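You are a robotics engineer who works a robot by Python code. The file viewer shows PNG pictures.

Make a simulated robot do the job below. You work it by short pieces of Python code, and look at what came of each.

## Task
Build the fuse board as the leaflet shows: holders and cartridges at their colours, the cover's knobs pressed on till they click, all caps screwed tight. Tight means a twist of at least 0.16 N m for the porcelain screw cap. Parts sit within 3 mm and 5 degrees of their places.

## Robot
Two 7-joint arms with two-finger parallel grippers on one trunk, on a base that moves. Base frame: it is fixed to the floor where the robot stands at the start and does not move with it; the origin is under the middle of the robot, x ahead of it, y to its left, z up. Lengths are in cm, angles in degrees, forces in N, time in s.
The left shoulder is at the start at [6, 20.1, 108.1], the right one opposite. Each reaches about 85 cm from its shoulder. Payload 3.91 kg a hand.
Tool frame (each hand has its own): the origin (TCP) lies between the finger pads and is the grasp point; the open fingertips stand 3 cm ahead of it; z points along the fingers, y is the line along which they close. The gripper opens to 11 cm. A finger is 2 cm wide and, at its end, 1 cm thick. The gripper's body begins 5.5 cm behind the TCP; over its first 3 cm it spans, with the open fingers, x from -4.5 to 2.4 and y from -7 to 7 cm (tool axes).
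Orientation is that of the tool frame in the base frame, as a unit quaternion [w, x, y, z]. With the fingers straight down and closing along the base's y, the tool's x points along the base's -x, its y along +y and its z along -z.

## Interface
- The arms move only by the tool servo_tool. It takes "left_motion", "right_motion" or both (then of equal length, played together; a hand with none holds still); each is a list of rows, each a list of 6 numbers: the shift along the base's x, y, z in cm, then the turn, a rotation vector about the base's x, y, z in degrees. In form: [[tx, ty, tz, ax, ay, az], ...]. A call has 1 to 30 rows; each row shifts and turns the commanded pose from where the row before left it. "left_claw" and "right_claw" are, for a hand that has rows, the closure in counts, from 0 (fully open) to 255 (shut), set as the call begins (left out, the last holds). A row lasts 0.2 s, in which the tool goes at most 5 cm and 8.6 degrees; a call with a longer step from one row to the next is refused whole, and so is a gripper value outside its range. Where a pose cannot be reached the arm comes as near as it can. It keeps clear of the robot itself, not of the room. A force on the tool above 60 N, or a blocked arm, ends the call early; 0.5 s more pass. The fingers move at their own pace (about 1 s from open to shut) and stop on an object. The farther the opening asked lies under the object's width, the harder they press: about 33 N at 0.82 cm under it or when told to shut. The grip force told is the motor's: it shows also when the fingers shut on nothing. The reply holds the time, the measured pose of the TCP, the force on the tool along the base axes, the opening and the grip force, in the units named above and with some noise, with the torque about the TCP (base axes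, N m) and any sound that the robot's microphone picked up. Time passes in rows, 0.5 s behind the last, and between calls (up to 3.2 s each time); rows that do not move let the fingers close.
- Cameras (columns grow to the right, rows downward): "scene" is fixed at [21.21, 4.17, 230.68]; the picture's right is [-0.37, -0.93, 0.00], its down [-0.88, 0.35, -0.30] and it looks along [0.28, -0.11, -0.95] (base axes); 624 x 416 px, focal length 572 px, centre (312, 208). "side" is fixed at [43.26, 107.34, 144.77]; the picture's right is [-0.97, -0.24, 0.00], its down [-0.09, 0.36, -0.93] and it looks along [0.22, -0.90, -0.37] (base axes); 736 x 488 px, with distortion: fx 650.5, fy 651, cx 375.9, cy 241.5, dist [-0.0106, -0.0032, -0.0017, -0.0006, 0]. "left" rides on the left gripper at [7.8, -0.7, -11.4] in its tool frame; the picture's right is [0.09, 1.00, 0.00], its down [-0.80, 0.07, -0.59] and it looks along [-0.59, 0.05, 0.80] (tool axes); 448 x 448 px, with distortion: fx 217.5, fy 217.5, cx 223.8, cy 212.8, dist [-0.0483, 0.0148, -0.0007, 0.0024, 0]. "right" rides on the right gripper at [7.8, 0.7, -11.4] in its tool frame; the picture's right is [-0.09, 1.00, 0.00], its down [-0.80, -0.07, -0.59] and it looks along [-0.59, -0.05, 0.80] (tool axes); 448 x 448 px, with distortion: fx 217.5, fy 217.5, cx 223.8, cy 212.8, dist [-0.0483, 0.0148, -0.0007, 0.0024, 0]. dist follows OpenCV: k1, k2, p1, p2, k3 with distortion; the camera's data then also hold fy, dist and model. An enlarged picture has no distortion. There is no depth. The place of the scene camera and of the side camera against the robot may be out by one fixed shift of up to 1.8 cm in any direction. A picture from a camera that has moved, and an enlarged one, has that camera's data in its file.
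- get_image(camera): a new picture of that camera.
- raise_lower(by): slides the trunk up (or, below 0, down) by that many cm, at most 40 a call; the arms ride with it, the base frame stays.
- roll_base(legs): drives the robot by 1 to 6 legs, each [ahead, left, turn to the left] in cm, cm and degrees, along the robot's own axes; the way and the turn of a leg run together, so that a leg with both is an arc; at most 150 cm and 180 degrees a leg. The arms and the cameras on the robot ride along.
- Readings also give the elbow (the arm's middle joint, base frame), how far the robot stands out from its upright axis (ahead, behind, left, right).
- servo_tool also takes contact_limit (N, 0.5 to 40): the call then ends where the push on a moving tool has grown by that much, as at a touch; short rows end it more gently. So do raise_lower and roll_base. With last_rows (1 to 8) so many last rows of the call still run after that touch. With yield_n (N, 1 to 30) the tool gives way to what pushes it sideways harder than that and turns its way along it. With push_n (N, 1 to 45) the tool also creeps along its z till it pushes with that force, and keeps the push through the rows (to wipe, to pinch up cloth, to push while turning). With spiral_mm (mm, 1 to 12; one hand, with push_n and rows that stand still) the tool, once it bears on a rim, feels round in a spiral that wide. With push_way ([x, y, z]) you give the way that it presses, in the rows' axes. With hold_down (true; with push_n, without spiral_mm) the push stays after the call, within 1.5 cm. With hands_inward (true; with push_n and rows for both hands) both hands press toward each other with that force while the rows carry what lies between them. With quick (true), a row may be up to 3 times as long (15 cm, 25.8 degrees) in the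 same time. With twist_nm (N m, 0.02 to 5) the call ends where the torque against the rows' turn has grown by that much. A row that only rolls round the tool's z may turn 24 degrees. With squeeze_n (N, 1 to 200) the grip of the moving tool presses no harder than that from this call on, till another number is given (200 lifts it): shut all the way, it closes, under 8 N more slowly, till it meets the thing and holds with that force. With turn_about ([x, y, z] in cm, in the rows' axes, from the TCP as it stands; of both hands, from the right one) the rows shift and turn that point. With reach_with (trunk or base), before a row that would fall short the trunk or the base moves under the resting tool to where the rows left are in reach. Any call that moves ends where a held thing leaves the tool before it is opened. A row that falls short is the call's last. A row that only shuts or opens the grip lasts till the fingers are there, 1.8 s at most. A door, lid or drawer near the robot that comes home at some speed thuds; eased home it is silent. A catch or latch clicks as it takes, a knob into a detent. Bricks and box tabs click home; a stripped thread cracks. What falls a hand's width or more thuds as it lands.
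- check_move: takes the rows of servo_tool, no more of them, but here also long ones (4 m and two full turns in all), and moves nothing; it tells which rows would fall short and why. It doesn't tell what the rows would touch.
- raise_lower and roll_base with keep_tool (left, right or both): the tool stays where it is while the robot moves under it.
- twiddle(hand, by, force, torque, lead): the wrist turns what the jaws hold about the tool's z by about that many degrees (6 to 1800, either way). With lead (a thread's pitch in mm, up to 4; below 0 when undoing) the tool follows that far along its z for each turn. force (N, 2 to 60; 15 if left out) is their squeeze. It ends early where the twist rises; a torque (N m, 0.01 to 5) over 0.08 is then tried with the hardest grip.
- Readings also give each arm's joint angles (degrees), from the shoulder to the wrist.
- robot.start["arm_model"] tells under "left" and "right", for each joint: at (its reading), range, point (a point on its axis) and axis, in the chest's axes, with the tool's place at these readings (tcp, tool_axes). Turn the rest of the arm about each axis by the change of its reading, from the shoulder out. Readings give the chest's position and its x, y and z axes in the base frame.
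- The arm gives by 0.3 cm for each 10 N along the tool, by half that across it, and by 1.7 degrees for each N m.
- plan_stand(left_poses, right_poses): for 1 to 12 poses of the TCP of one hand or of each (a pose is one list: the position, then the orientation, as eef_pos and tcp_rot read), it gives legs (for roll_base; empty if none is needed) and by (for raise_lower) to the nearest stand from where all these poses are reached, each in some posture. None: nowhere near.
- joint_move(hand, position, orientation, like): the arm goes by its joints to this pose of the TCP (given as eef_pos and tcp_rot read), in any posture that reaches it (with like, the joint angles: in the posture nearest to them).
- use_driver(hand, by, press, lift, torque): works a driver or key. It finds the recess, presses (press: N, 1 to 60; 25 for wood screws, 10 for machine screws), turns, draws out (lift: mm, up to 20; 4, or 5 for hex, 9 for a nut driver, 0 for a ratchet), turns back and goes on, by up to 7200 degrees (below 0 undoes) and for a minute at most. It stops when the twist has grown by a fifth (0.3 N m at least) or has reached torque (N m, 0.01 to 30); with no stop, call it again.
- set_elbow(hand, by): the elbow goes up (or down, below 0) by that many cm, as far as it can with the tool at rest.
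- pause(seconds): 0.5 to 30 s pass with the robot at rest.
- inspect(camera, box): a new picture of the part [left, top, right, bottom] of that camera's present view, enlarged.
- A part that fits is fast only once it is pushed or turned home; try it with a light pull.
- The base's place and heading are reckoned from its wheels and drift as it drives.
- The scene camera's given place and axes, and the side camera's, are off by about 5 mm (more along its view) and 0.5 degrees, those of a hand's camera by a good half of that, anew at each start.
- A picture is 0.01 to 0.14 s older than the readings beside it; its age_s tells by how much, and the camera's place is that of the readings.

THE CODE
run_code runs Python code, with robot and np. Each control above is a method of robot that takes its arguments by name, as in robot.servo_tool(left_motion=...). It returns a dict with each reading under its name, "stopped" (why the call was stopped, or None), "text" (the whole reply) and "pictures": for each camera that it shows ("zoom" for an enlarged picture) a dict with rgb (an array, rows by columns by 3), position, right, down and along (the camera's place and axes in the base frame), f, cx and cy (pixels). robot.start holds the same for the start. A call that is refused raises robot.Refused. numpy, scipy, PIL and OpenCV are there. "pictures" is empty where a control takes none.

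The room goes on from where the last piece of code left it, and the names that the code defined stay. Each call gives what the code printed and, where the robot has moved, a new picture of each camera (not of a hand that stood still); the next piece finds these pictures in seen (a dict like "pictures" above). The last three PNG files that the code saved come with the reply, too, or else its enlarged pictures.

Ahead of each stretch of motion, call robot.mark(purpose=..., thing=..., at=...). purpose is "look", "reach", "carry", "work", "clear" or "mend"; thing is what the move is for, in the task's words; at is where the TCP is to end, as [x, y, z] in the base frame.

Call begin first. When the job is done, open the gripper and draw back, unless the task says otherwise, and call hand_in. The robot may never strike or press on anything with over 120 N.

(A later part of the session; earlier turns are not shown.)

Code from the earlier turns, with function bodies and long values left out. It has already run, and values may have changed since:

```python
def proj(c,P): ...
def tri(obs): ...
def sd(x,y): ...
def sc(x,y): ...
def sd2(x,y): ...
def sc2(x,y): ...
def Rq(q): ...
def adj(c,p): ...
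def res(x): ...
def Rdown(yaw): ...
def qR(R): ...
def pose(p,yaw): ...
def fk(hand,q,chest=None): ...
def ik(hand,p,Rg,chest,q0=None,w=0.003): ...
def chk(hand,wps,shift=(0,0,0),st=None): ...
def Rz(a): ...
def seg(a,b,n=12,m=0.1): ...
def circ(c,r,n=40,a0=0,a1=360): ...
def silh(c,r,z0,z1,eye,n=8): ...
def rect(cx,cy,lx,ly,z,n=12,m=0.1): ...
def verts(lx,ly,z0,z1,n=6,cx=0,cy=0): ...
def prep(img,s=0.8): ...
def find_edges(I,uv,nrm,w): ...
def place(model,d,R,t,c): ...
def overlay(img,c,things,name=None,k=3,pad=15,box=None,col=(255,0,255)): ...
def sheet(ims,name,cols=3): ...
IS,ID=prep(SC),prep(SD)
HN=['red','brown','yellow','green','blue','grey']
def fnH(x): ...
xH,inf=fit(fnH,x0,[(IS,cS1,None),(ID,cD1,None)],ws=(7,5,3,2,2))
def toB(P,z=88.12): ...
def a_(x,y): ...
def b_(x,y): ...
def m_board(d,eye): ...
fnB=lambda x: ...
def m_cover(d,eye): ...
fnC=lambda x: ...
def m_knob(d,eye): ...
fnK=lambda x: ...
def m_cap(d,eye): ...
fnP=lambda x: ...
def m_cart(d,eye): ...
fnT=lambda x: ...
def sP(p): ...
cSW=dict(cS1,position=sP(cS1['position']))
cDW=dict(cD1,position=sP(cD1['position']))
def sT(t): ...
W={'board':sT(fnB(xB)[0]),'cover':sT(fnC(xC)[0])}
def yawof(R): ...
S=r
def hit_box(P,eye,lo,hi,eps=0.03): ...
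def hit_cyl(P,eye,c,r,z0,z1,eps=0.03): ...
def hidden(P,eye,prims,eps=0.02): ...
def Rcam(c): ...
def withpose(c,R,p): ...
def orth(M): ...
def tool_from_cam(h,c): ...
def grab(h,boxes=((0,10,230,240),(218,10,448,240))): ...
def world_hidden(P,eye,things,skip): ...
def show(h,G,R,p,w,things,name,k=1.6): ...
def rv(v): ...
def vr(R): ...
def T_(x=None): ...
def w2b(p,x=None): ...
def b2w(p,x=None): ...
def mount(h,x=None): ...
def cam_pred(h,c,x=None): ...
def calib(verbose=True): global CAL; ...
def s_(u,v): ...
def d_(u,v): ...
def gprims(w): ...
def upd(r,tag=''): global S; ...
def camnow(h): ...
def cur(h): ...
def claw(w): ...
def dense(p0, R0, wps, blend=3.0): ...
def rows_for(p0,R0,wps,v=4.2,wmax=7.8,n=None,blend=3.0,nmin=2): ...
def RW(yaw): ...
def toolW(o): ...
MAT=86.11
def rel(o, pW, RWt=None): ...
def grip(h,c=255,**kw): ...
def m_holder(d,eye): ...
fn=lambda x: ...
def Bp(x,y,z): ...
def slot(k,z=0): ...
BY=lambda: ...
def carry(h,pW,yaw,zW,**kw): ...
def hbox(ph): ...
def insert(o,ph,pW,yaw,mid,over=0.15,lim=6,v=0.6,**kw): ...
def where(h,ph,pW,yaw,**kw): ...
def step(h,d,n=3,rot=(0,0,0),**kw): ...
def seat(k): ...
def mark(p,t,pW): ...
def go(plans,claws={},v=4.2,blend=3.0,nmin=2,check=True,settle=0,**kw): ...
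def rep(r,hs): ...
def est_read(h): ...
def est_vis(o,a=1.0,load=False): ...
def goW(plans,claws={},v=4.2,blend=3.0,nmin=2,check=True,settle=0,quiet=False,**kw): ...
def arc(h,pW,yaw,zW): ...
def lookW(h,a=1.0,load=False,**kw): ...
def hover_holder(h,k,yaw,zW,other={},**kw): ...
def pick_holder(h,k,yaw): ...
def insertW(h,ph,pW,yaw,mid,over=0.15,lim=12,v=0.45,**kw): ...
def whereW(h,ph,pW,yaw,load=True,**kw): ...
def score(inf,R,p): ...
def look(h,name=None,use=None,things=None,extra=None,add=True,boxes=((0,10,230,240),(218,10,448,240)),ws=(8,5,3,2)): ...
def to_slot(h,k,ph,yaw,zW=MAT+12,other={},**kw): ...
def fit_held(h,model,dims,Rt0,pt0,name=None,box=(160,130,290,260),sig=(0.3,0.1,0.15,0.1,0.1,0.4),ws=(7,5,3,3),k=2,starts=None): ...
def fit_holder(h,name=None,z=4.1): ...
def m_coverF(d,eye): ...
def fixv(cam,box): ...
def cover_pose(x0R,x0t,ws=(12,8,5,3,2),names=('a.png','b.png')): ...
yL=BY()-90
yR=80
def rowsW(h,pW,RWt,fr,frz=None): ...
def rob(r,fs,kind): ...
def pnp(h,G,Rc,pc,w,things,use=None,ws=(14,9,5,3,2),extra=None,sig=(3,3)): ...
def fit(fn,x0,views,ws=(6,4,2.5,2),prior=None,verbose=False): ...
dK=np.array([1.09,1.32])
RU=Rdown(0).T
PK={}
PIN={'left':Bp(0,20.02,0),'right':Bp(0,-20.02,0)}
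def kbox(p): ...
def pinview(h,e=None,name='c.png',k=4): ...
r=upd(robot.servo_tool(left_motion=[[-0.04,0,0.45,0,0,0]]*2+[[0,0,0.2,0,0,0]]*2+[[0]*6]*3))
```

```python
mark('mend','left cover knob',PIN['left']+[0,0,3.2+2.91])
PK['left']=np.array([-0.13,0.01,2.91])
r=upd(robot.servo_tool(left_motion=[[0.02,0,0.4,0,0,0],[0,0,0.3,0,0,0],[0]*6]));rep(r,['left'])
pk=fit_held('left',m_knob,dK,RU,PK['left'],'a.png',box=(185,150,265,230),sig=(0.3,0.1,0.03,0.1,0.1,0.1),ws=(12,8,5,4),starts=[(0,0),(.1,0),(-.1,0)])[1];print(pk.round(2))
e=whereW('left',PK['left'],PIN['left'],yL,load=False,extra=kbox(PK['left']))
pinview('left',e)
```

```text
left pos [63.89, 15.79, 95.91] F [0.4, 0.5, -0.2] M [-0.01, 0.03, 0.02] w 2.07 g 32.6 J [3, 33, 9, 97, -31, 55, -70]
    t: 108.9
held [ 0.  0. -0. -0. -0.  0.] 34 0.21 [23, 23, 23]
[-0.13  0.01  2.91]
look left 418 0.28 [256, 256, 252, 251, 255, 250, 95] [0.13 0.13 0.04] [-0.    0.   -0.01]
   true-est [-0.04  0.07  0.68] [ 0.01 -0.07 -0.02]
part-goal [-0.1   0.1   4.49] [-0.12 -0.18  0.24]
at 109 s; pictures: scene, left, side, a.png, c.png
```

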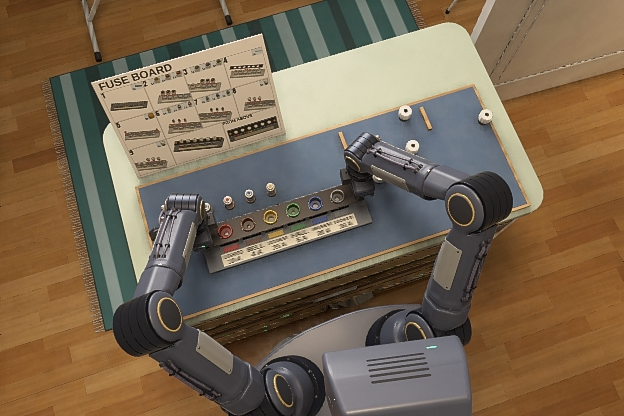

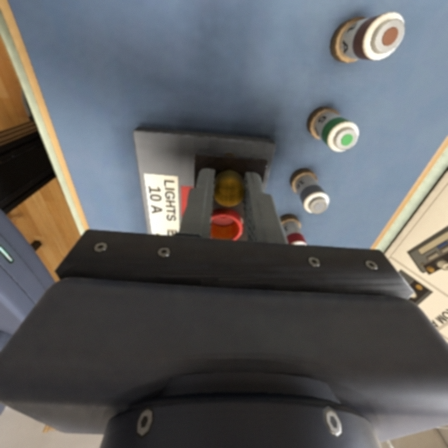

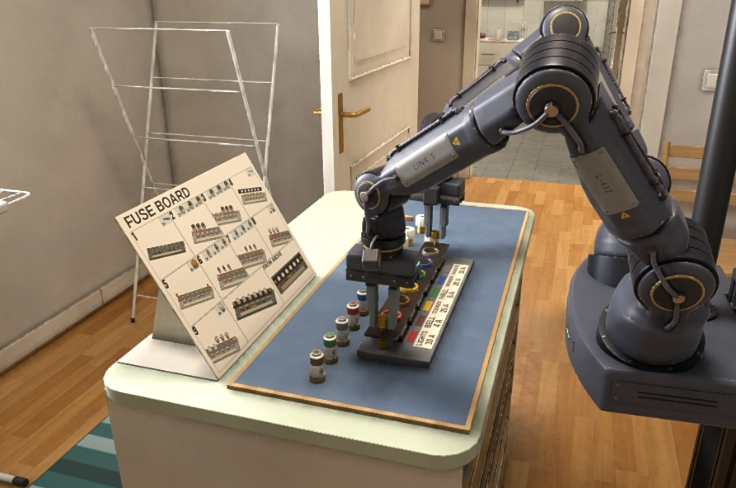

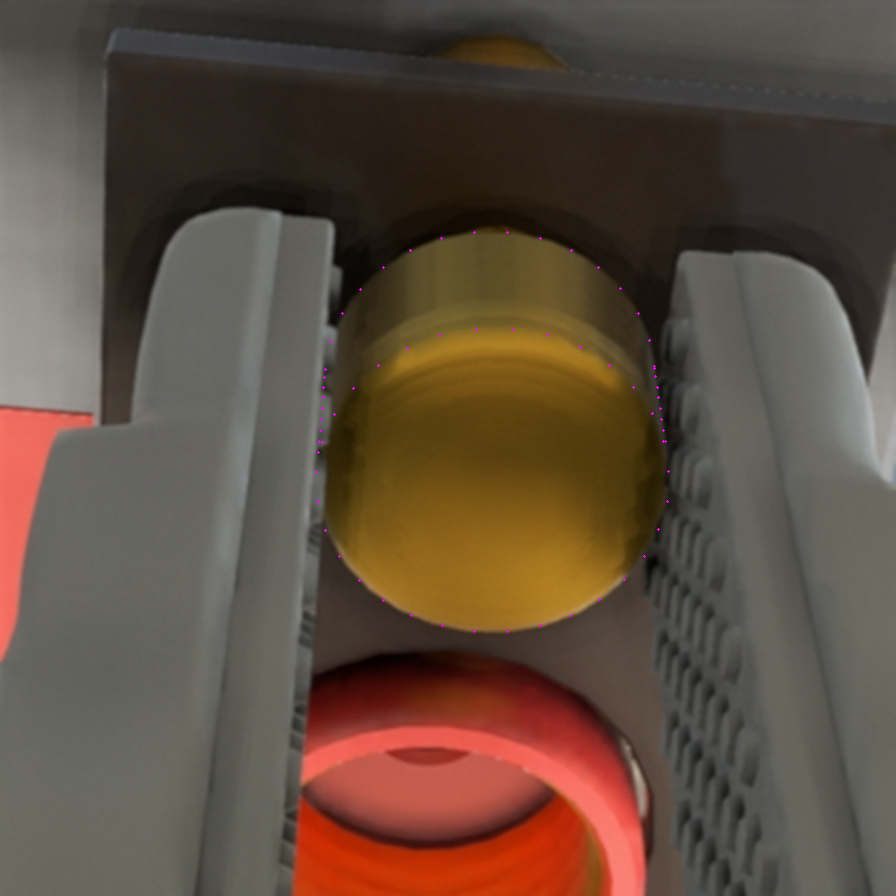

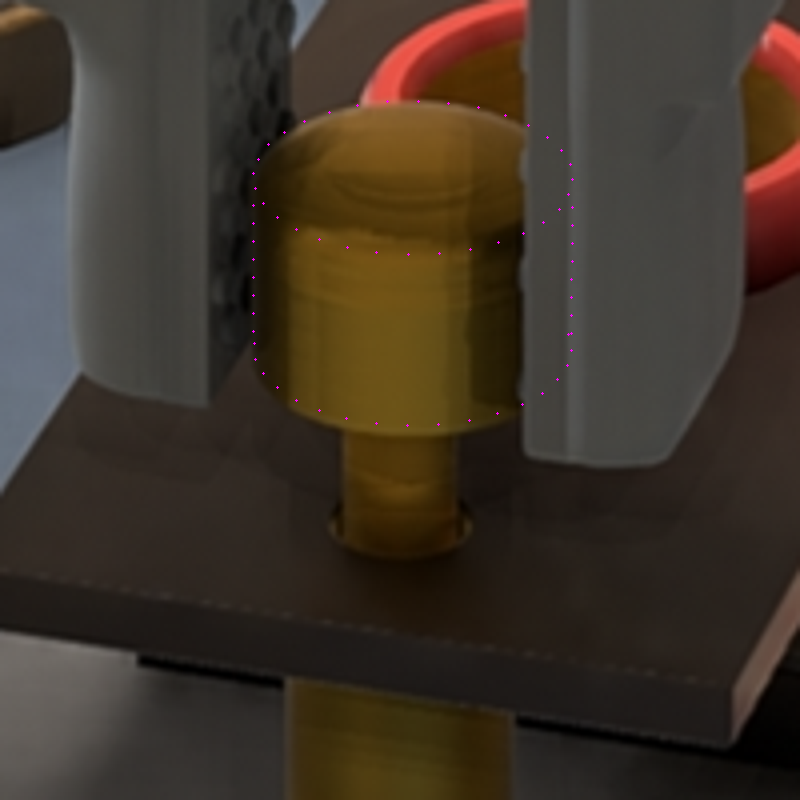

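```python
r=insertW('left',PK['left'],PIN['left']+[-0.01,0.04,3.0],yL,1.3,over=0.25,lim=10,v=0.35)
e=whereW('left',PK['left'],PIN['left'],yL,extra=kbox(PK['left']))
pinview('left')
```

```text
left pos [64.01, 15.59, 94.69] F [-3.0, 1.2, 0.5] M [-0.02, -0.05, -0.02] w 2.07 g 33.5 J [3, 35, 8, 98, -31, 54, -70]
    t: 111.0 ; heard: snap ; stopped in row 7 (left hand): the force on the tool changed by as much as was asked; the commanded pose now lies on the row's line, as far along as the tool got
look left 396 0.32 [228, 228, 231, 225, 231, 227, 231] [0.12 0.12 0.03] [ 0.02 -0.01 -0.05]
   true-est [ 0.05  0.14 -0.  ] [ 0.02 -0.01 -0.05]
part-goal [-0.02  0.06  3.26] [-0.06  0.13  0.03]
at 111 s; pictures: scene, left, side, c.png
```

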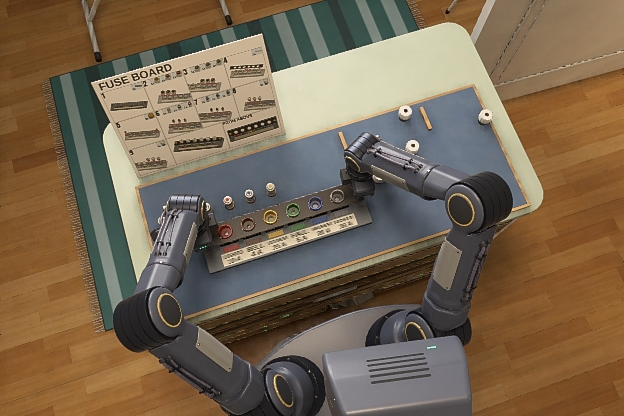

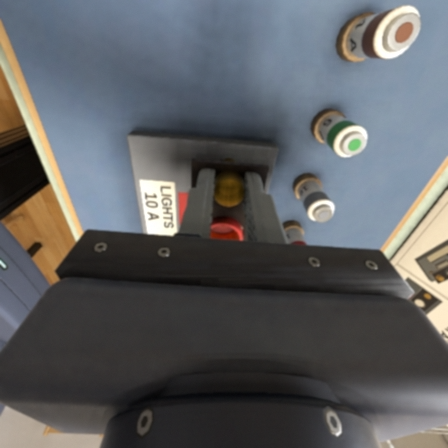

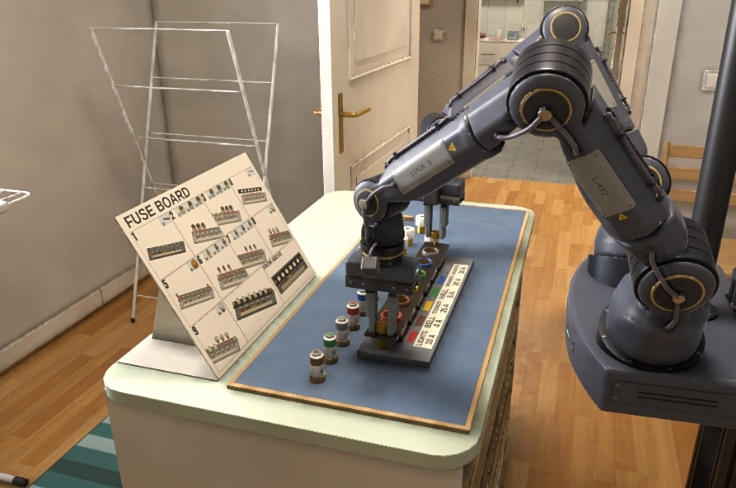

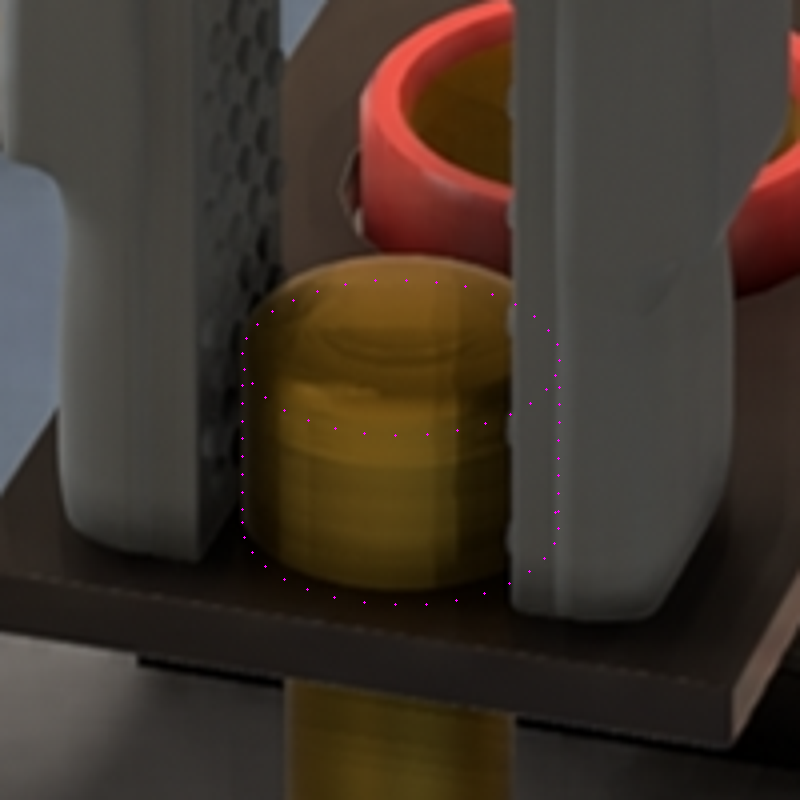

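```python
mark('work','left cover knob',PIN['left']+[0,0,3.2+2.91])
r=upd(robot.servo_tool(left_motion=[[0,0,0.06,0,0,0]]*2+[[0]*6]*3));rep(r,['left'])
e=whereW('left',PK['left'],PIN['left'],yL,extra=kbox(PK['left']))
assert 'pop' not in r['text']
mark('work','right cover knob',PIN['right']+[0,0,3.2+3.19])
e=whereW('right',PK['right'],PIN['right'],yR,load=False,extra=kbox(PK['right']))
r=insertW('right',PK['right'],PIN['right']+[0,0,3.0],yR,1.4,over=0.25,lim=10,v=0.35)
e=whereW('right',PK['right'],PIN['right'],yR,extra=kbox(PK['right']))
pinview('left',name='a.png');pinview('right',name='b.png')
```

```text
left pos [64.02, 15.58, 94.69] F [-2.4, 1.4, -0.6] M [0.05, -0.12, 0.04] w 2.07 g 33.0 J [3, 35, 8, 98, -31, 54, -70]
    t: 112.0
look left 396 0.32 [233, 233, 234, 230, 234, 230, 233] [0.12 0.13 0.03] [ 0.02 -0.01 -0.05]
   true-est [-0.04  0.02  0.01] [-0.    0.02  0.  ]
part-goal [-0.01  0.06  3.26] [-0.06  0.15  0.03]
look right 410 0.35 [226, 226, 244, 216, 226, 226, 223] [ 0.01 -0.04 -0.06] [0.01 0.01 0.02]
   true-est [ 0.01  0.01 -0.01] [ 0.01  0.01 -0.02]
part-goal [ 0.1  -0.17  4.77] [-0.02 -0.03  0.31]
right pos [61.41, -24.28, 94.89] F [1.4, 0.8, -0.3] M [0.01, 0.0, -0.02] w 2.07 g 33.0 J [-1, 32, 5, 103, -30, 51, -55]
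    t: 114.3 ; heard: snap ; stopped in row 8 (right hand): the force on the tool changed by as much as was asked; the commanded pose now lies on the row's line, as far along as the tool got
look right 355 0.35 [196, 196, 199, 194, 196, 197, 198] [ 0.03 -0.13 -0.04] [-0.01 -0.01  0.05]
   true-est [ 0.06 -0.11 -0.06] [-0.01 -0.01  0.05]
part-goal [ 0.02 -0.04  3.15] [ 0.02 -0.03  0.26]
at 114 s; pictures: scene, right, side, a.png, b.png
```

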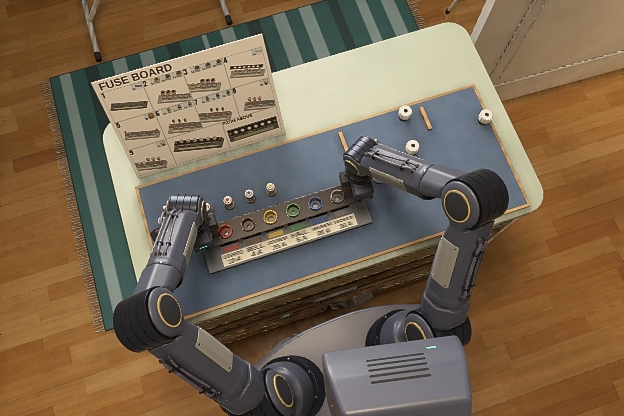

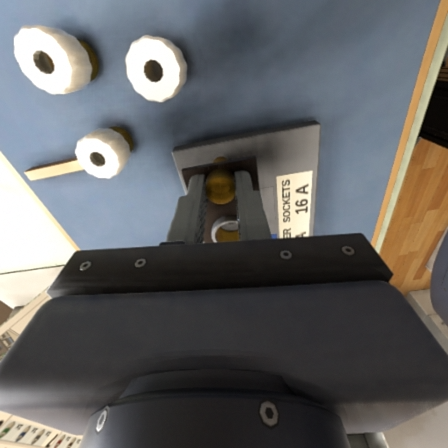

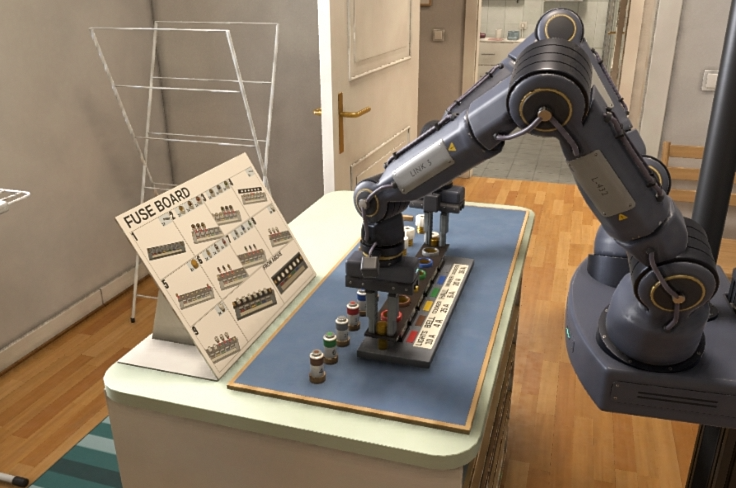

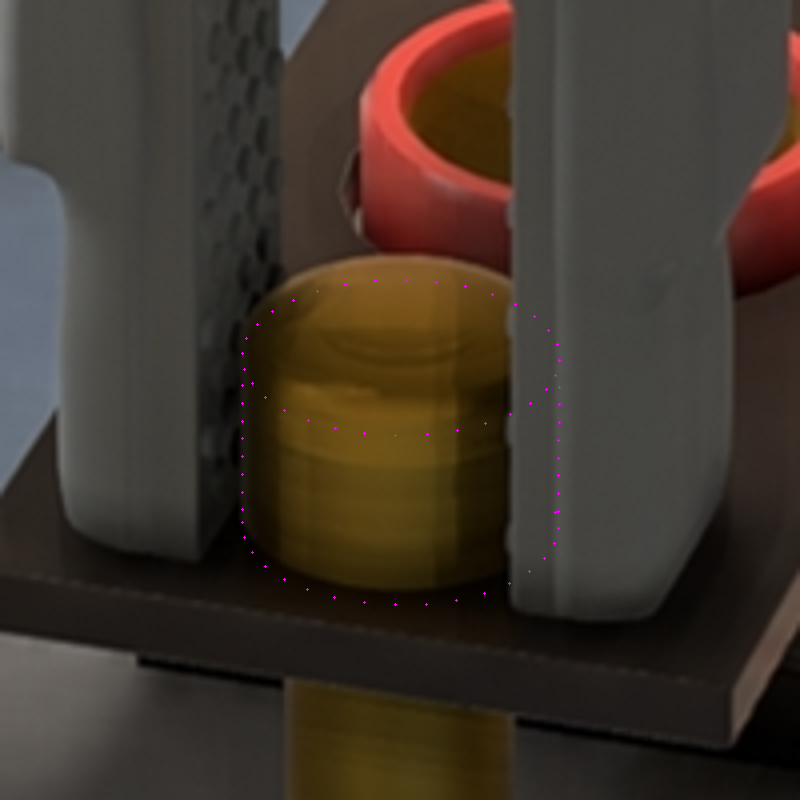

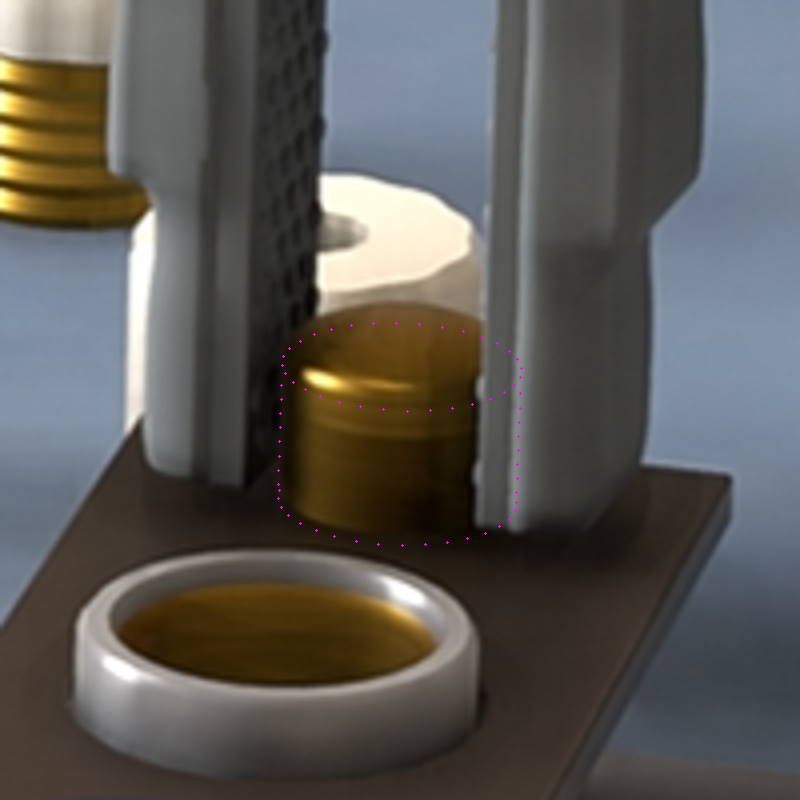

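```python
r=upd(robot.servo_tool(right_motion=[[0,0,0.065,0,0,0]]*2+[[0]*6]*3));rep(r,['right'])
e=whereW('right',PK['right'],PIN['right'],yR,extra=kbox(PK['right']))
assert 'pop' not in r['text'] and e[2]<3.22
# depth of the holders' floor and gauge hole, from the first mosaic
def m_circ(d,eye): return circ([0,0,d[0]],d[1],40),[]
for i,k in enumerate(HN):
    t=sP(np.array([xH[7+3*i],xH[8+3*i],xH[6]]))
    best=[]
    for r0 in(0.35,0.45,0.55,0.65,0.75):
        x,inf=fit(lambda x:[(m_circ,x[:2],np.eye(3),t)],[1.4,r0],[(IS,cSW,None)],ws=(3,2),prior=lambda x:(x-[1.4,r0])/0.5);best.append((round(inf['med'],2),x.round(2).tolist()))
    print(k,sorted(best)[:2])
```

```text
right pos [61.42, -24.27, 94.89] F [0.9, -1.7, -4.3] M [-0.02, -0.03, 0.01] w 2.07 g 33.1 J [-1, 32, 5, 103, -30, 51, -55]
    t: 115.4
look right 357 0.38 [195, 195, 197, 191, 194, 193, 194] [ 0.03 -0.13 -0.04] [-0.   -0.    0.05]
   true-est [ 0.02  0.01 -0.01] [-0.04  0.03 -0.01]
part-goal [ 0.02 -0.04  3.15] [-0.02  0.    0.25]
red [(0.11, [1.28, 0.57]), (0.44, [1.34, 0.43])]
brown [(0.15, [1.23, 0.36]), (0.23, [1.29, 0.46])]
yellow [(0.29, [1.27, 0.41]), (0.32, [1.35, 0.72])]
green [(0.16, [1.26, 0.41]), (0.19, [1.47, 0.47])]
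blue [(0.27, [1.33, 0.65]), (0.28, [1.35, 0.64])]
grey [(0.07, [1.2, 0.65]), (0.08, [1.21, 0.65])]
at 115 s; pictures: scene, side, 416_zoom.png, 417_zoom.png
```

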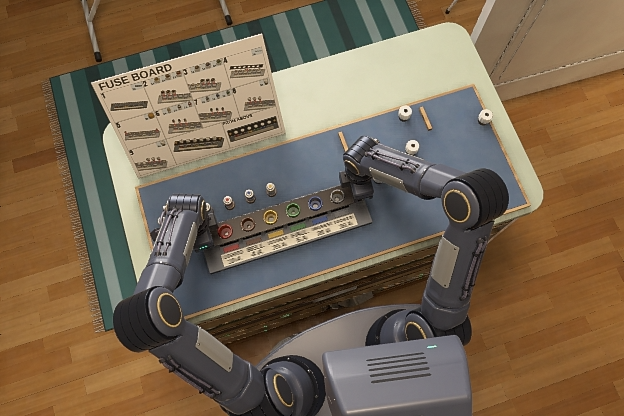

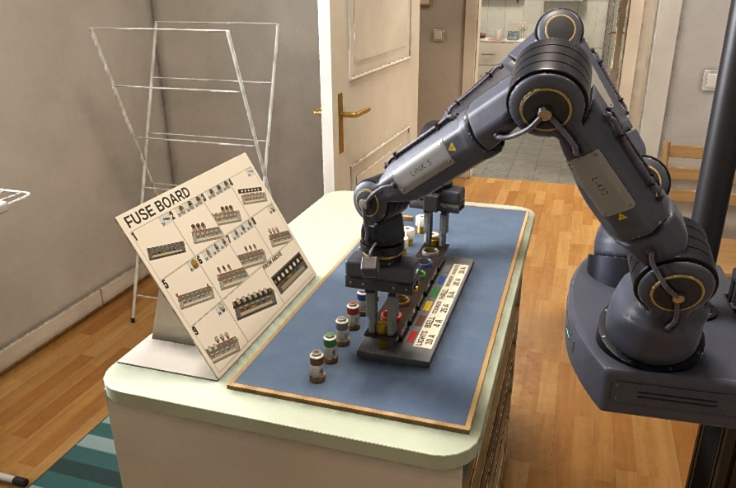

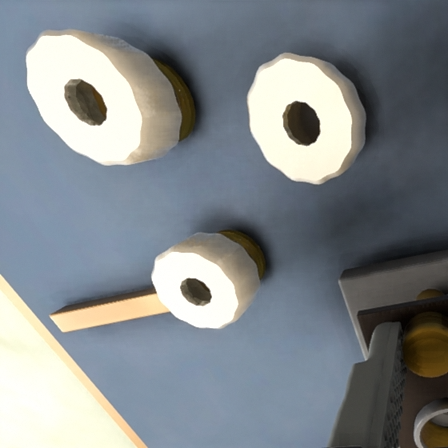

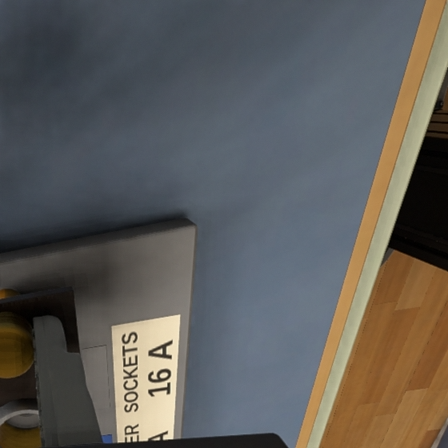

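```python
mark('clear','cover knobs',PIN['left']+[0,0,10])
r=upd(robot.servo_tool(left_motion=[[0]*6],right_motion=[[0]*6],left_claw=claw(3.5),right_claw=claw(4.8)));rep(r,['left','right'])
dK=np.array([1.09,1.36])
W['knobL']=[m_knob,dK,np.eye(3),PIN['left']+[0,0,3.15]];W['knobR']=[m_knob,dK,np.eye(3),PIN['right']+[0,0,3.15]]
oL=lookW('left');oR=lookW('right')
CZ=6.45
mark('reach','red cartridge',W['c_red'][3]+[0,0,CZ])
goW({'left':arc('left',W['c_red'][3]+[0,0,9.0],yL,MAT+11.3),'right':arc('right',W['cap4'][3]+[0,0,13],120,MAT+13)},blend=1.5,settle=1)
oL=lookW('left',name='a.png');print((toolW(oL)[0]-W['c_red'][3]).round(2))
```

```text
left pos [64.03, 15.6, 94.7] F [0.4, 0.1, 1.4] M [0.0, -0.05, 0.0] w 3.51 g 0.5 J [3, 35, 8, 98, -31, 54, -70]
right pos [61.55, -24.2, 95.08] F [0.8, 0.0, -0.7] M [0.01, 0.02, 0.02] w 4.76 g 0.1 J [-1, 32, 5, 103, -30, 51, -55]
    t: 116.4
look left 465 0.32 [266, 266, 270, 261, 264, 265, 266] [0.12 0.12 0.01] [ 0.02 -0.01 -0.06]
   true-est [-0.02  0.03 -0.02] [-0.    0.02  0.01]
look right 463 0.39 [250, 249, 253, 247, 248, 250, 246] [ 0.24 -0.22 -0.17] [-0.01 -0.    0.01]
   true-est [0.03 0.04 0.05] [ 0.    0.04 -0.45]
left pos [71.49, 7.02, 95.91] F [-0.6, -0.1, 0.0] M [0.03, -0.01, 0.0] w 3.51 g 0.0 J [-6, 48, 10, 76, -30, 64, -66]
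right pos [67.79, -43.74, 99.93] F [-0.2, 0.2, 0.4] M [-0.02, 0.01, 0.03] w 4.76 g 0.0 J [23, 33, 12, 76, -28, 68, -124]
    t: 119.4
look left 795 0.36 [427, 428, 428, 412, 430, 427, 422] [0.25 0.2  0.08] [ 0.    0.01 -0.03]
   true-est [ 0.03 -0.1   0.04] [ 0.05  0.24 -0.04]
[ 0.03 -0.1   9.04]
at 119 s; pictures: scene, right, left, side, a.png
```

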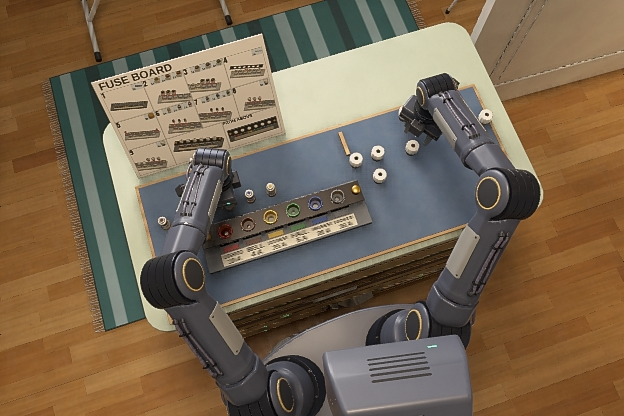

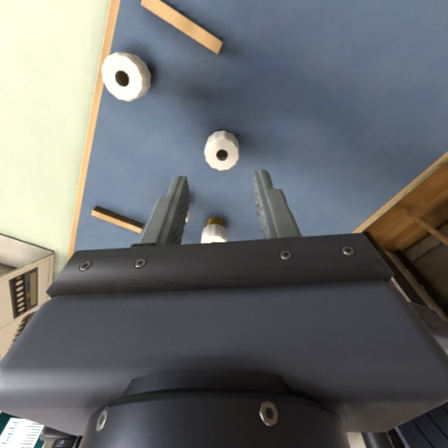

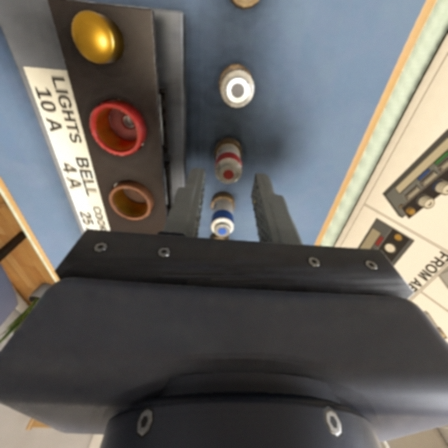

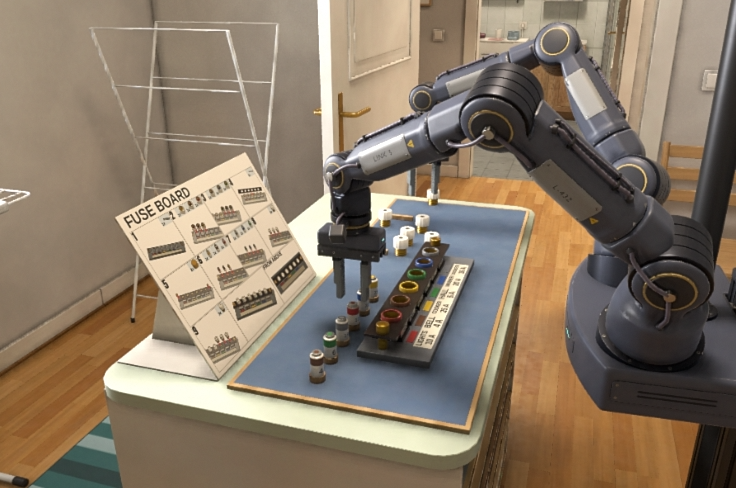

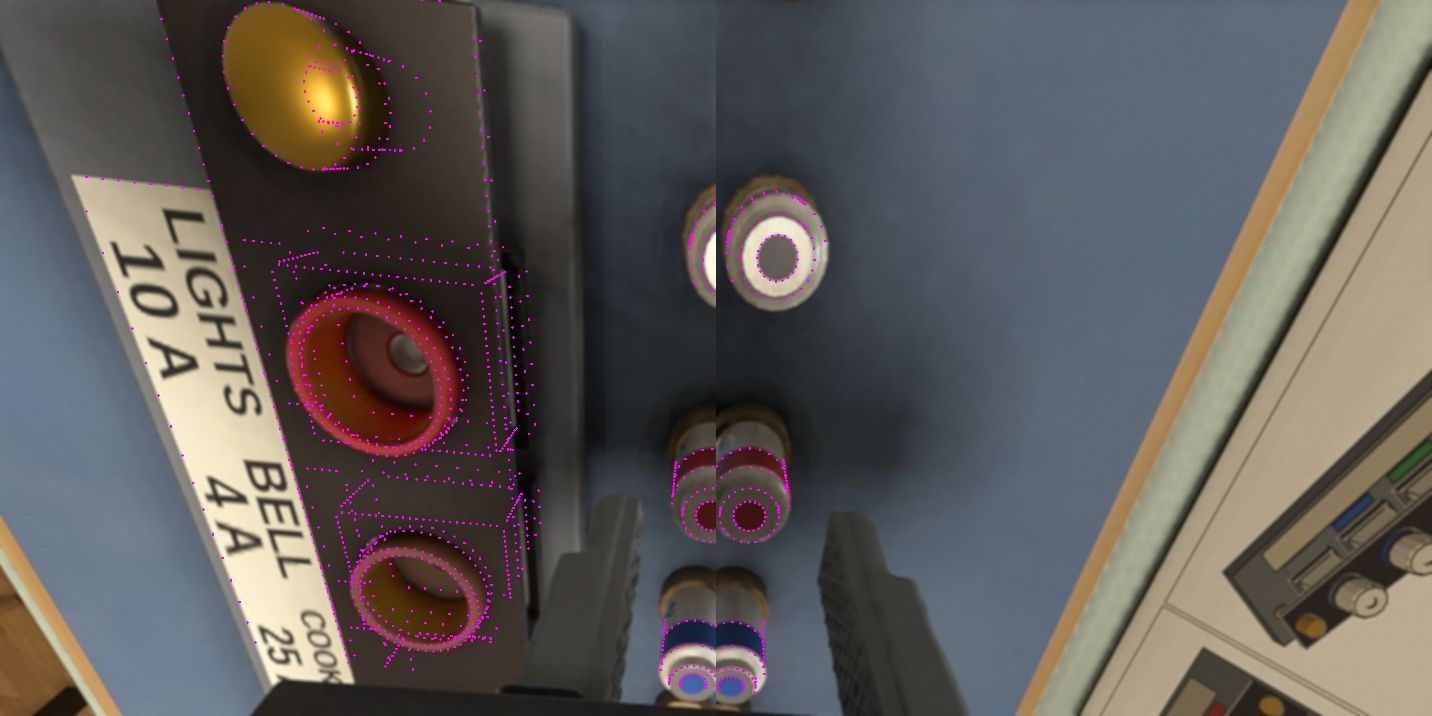

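```python
dTc=W['c_red'][1].copy()
def fit_cart(h,name=None,z=CZ):
    R_,p_=fit_held(h,m_cart,dTc,RU,np.array([0,0,z]),name,box=(175,120,275,220),sig=(0.3,0.1,0.15,0.15,0.3,0.1),ws=(10,6,4,3),starts=[(0,0),(.12,0),(-.12,0),(0,.2),(0,-.2)]);print('in hand',p_.round(2));return p_
def cbox(p): return [('c',[p[0],0],1.25,p[2]-5.2,p[2]+0.1)]
def pick_cart(k):
    t=W['c_'+k][3]
    goW({'left':[(t+[0,0,CZ],Rdown(yL))]},v=1.5);grip('left');W.pop('c_'+k)
    assert 1.9<S['left_grip_width']<2.3
    o=lookW('left',extra=cbox([0,0,CZ]));d=toolW(o)[0]-t;print('tool-cart',d.round(2))
    return fit_cart('left','b.png',d[2])
def cart_to(k,pc,zb=8.3):
    mark('carry',k+' cartridge',slot(k,0.5+pc[2]))
    goW({'left':arc('left',slot(k,3.2)-Rdown(yL)@pc,yL,MAT+zb+pc[2])},v=3.0,blend=1.5,settle=2)
    return whereW('left',pc,slot(k),yL,load=False,extra=cbox(pc),name='a.png')
pc=pick_cart('red')
```

```text
left pos [71.45, 7.3, 93.16] F [0.4, -0.3, 0.6] M [0.01, -0.01, 0.03] w 3.51 g 0.2 J [-5, 50, 9, 78, -31, 60, -65]
    t: 120.7
left pos [71.46, 7.28, 93.19] F [-0.4, 0.6, -0.8] M [0.0, 0.01, 0.01] w 1.99 g 32.9 J [-5, 50, 9, 78, -31, 60, -65]
    t: 121.4
look left 495 0.42 [217, 217, 104, 211, 103, 214, 219] [0.07 0.31 0.14] [ 0.01 -0.   -0.03]
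   true-est [-0.01  0.01 -0.04] [-0.1  -0.04 -0.01]
tool-cart [-0.01  0.01  6.41]
held [ 0.09  0.01 -0.11 -0.01  0.17  0.  ] 69 0.56 [42, 42, 42, 42, 42]
in hand [0.09 0.01 6.3 ]
at 121 s; pictures: scene, left, side, b.png
```

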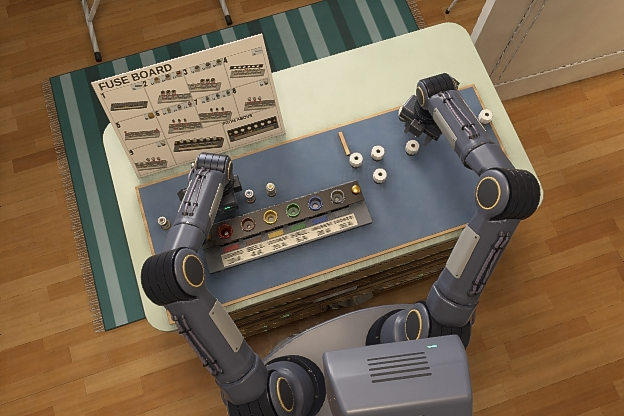

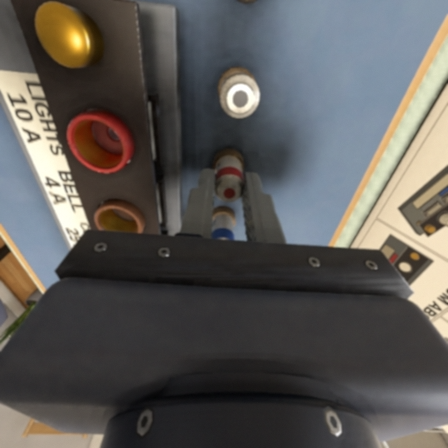

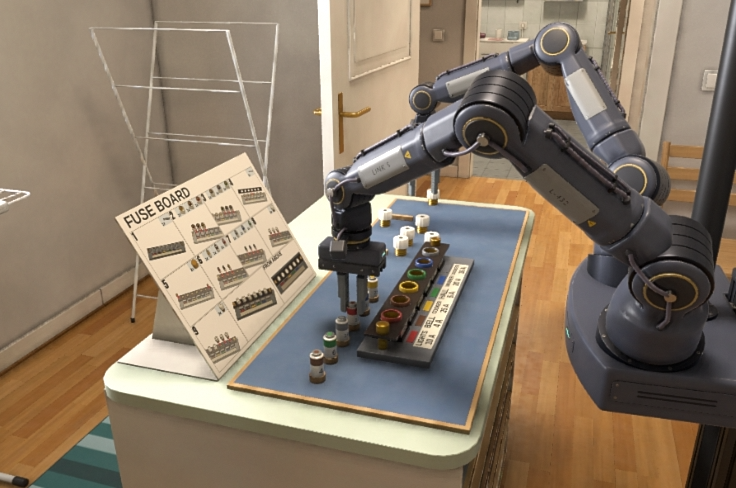

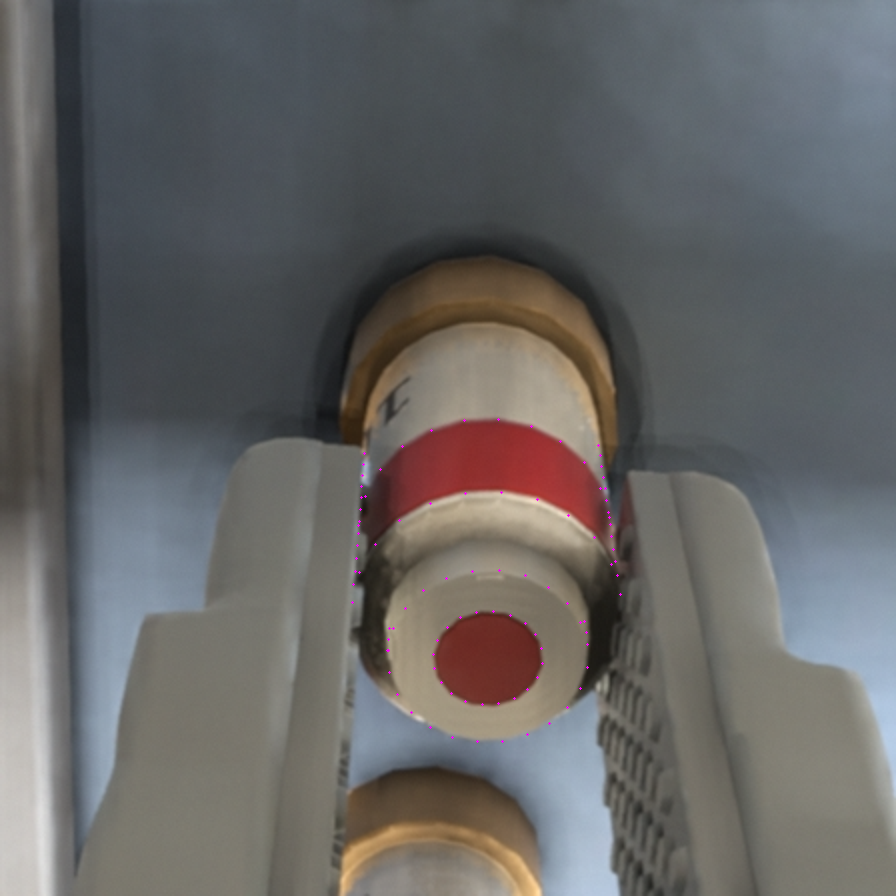

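```python
def fit_cart(h,name=None,z=CZ):
    R_,p_=fit_held(h,m_cart,dTc,RU,np.array([0,0,z]),name,box=(175,120,275,220),sig=(0.3,0.1,0.01,0.1,0.1,0.1),ws=(10,6,4,3),starts=[(0,0),(.12,0),(-.12,0)]);print('in hand',p_.round(2));return p_
pc=fit_cart('left',None,6.41)
def cart_to(k,pc,zb=8.3):
    mark('carry',k+' cartridge',slot(k,0.5+pc[2]))
    goW({'left':arc('left',slot(k,3.6)-Rdown(yL)@pc,yL,MAT+zb+pc[2])},v=3.0,blend=1.5,settle=2)
    return whereW('left',pc,slot(k),yL,load=False,extra=cbox(pc),name='a.png')
def sideview(pW,things,name='c.png',k=3,half=130):
    u=proj(cDW,pW)[0]/6+[220,175]
    A,cA=fixv('side',[int(u[0])-61,int(u[1])-41,int(u[0])+61,int(u[1])+40]);uu=proj(cA,pW)[0]
    return overlay(A,cA,things,name,k=k,box=[uu[0]-half,uu[1]-half,uu[0]+half,uu[1]+half])
e=cart_to('red',pc,zb=7.0)
sideview(slot('red',5.5),[[m_cart,dTc,np.eye(3),slot('red')+e]])
```

```text
held [ 0.02  0.02 -0.   -0.    0.05 -0.  ] 68 0.6 [38, 38, 38]
in hand [0.02 0.02 6.41]
left pos [63.54, 10.49, 98.44] F [-0.5, -0.5, 0.2] M [0.01, -0.02, 0.01] w 1.99 g 33.0 J [-4, 33, 10, 96, -30, 59, -64]
    t: 123.3
look left 574 0.33 [313, 313, 328, 304, 313, 312, 326] [0.1  0.2  0.09] [-0.01 -0.01 -0.07]
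   true-est [-0.08  0.05  0.01] [-0.16 -0.01  0.02]
part-goal [-0.08  0.03  3.61] [-0.16 -0.01  0.02]
at 123 s; pictures: scene, left, side, a.png, c.png
```

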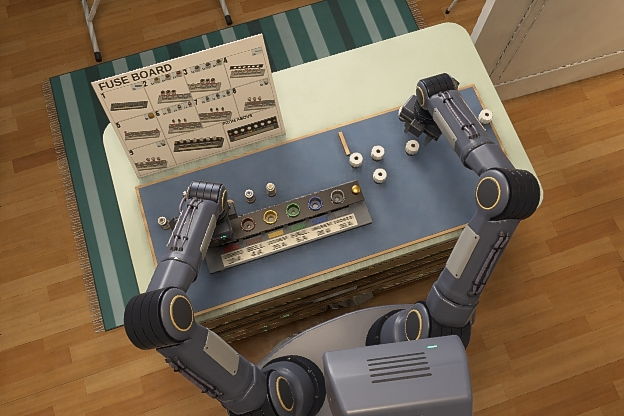

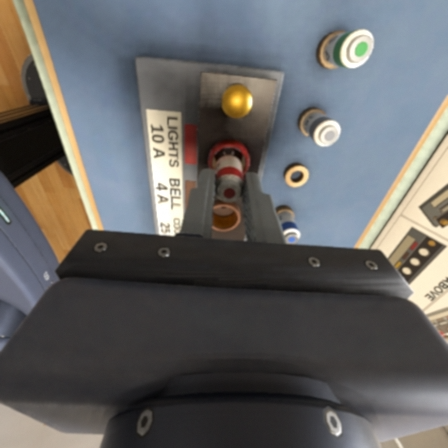

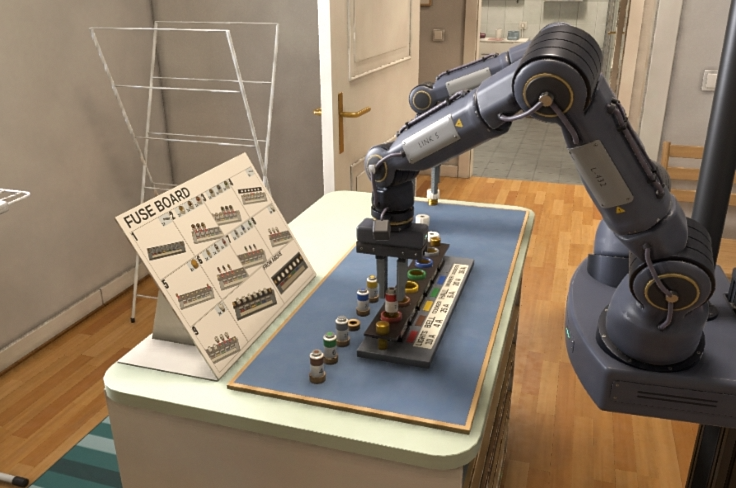

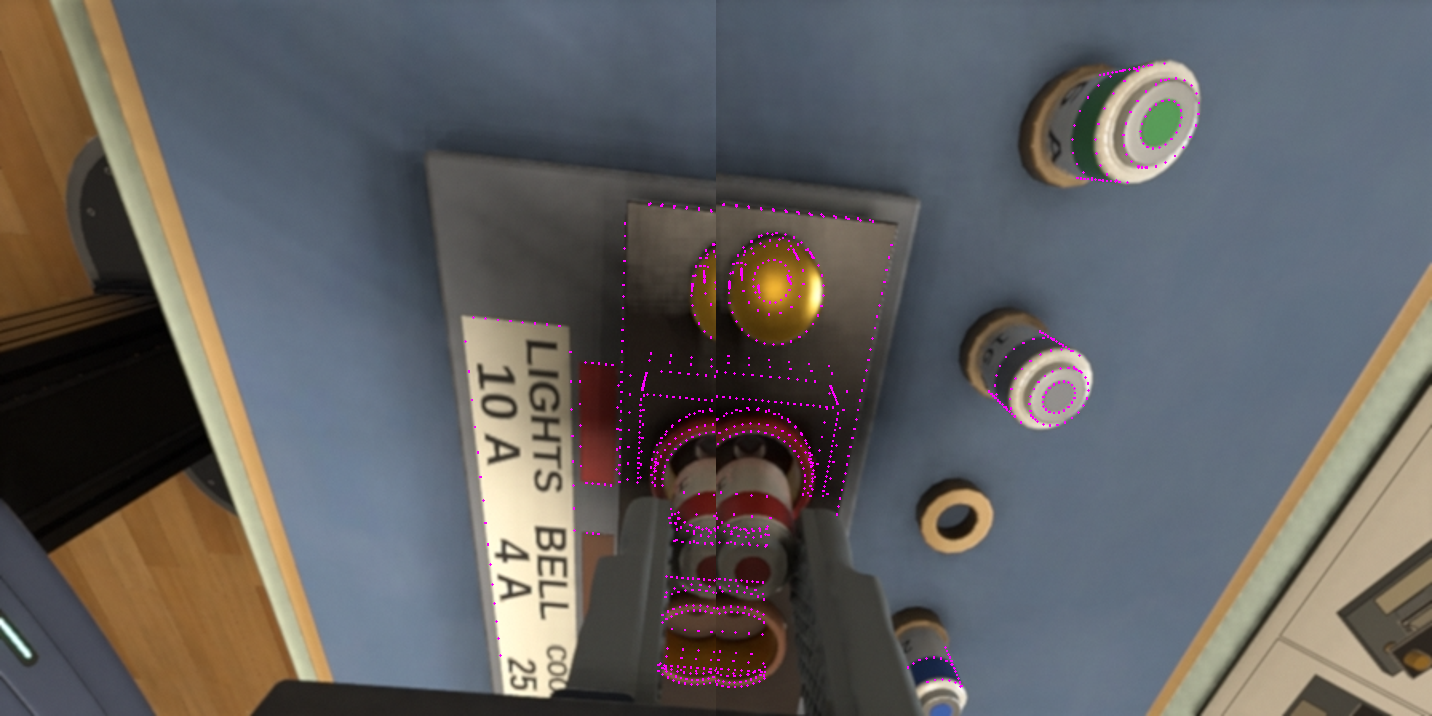

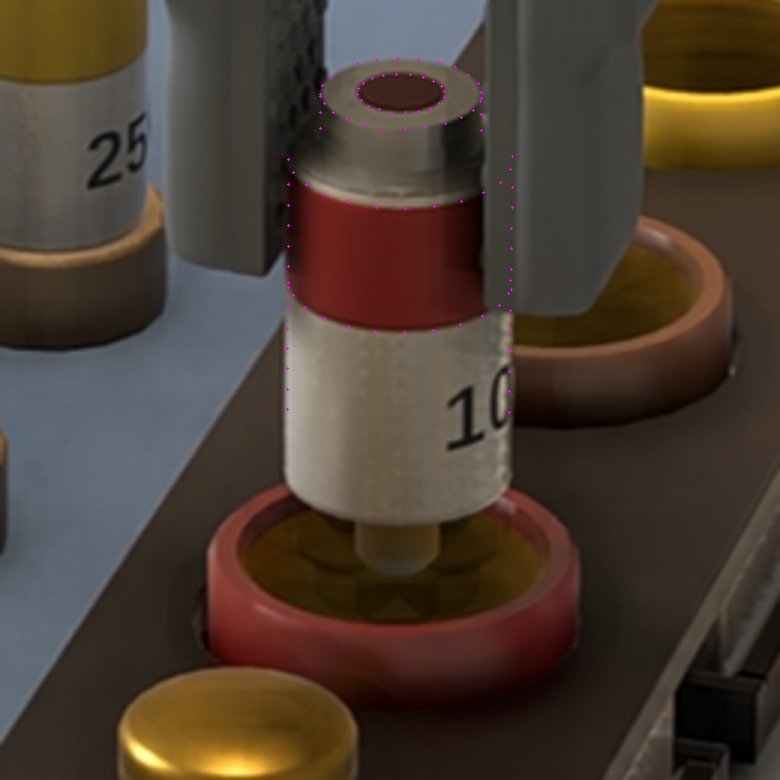

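```python
r=insertW('left',pc,slot('red',0.45),yL,2.3,over=0.2,lim=5,v=0.55)
e=whereW('left',pc,slot('red'),yL,extra=cbox(pc))
sideview(slot('red',4.5),[[m_cart,dTc,np.eye(3),slot('red')+e]])
```

```text
left pos [63.72, 10.38, 95.29] F [-0.9, 0.1, 0.7] M [0.0, 0.01, 0.0] w 1.99 g 33.1 J [-3, 36, 9, 98, -32, 55, -62]
    t: 125.8 ; stopped in row 8 (left hand): the force on the tool changed by as much as was asked; the commanded pose now lies on the row's line, as far along as the tool got
look left 516 0.31 [282, 282, 290, 276, 285, 283, 287] [ 0.16  0.23 -0.02] [-0.01  0.02 -0.07]
   true-est [0.07 0.19 0.03] [-0.01  0.02 -0.07]
part-goal [0.06 0.04 0.47] [ 0.33 -0.1   0.01]
at 126 s; pictures: scene, left, side, c.png
```

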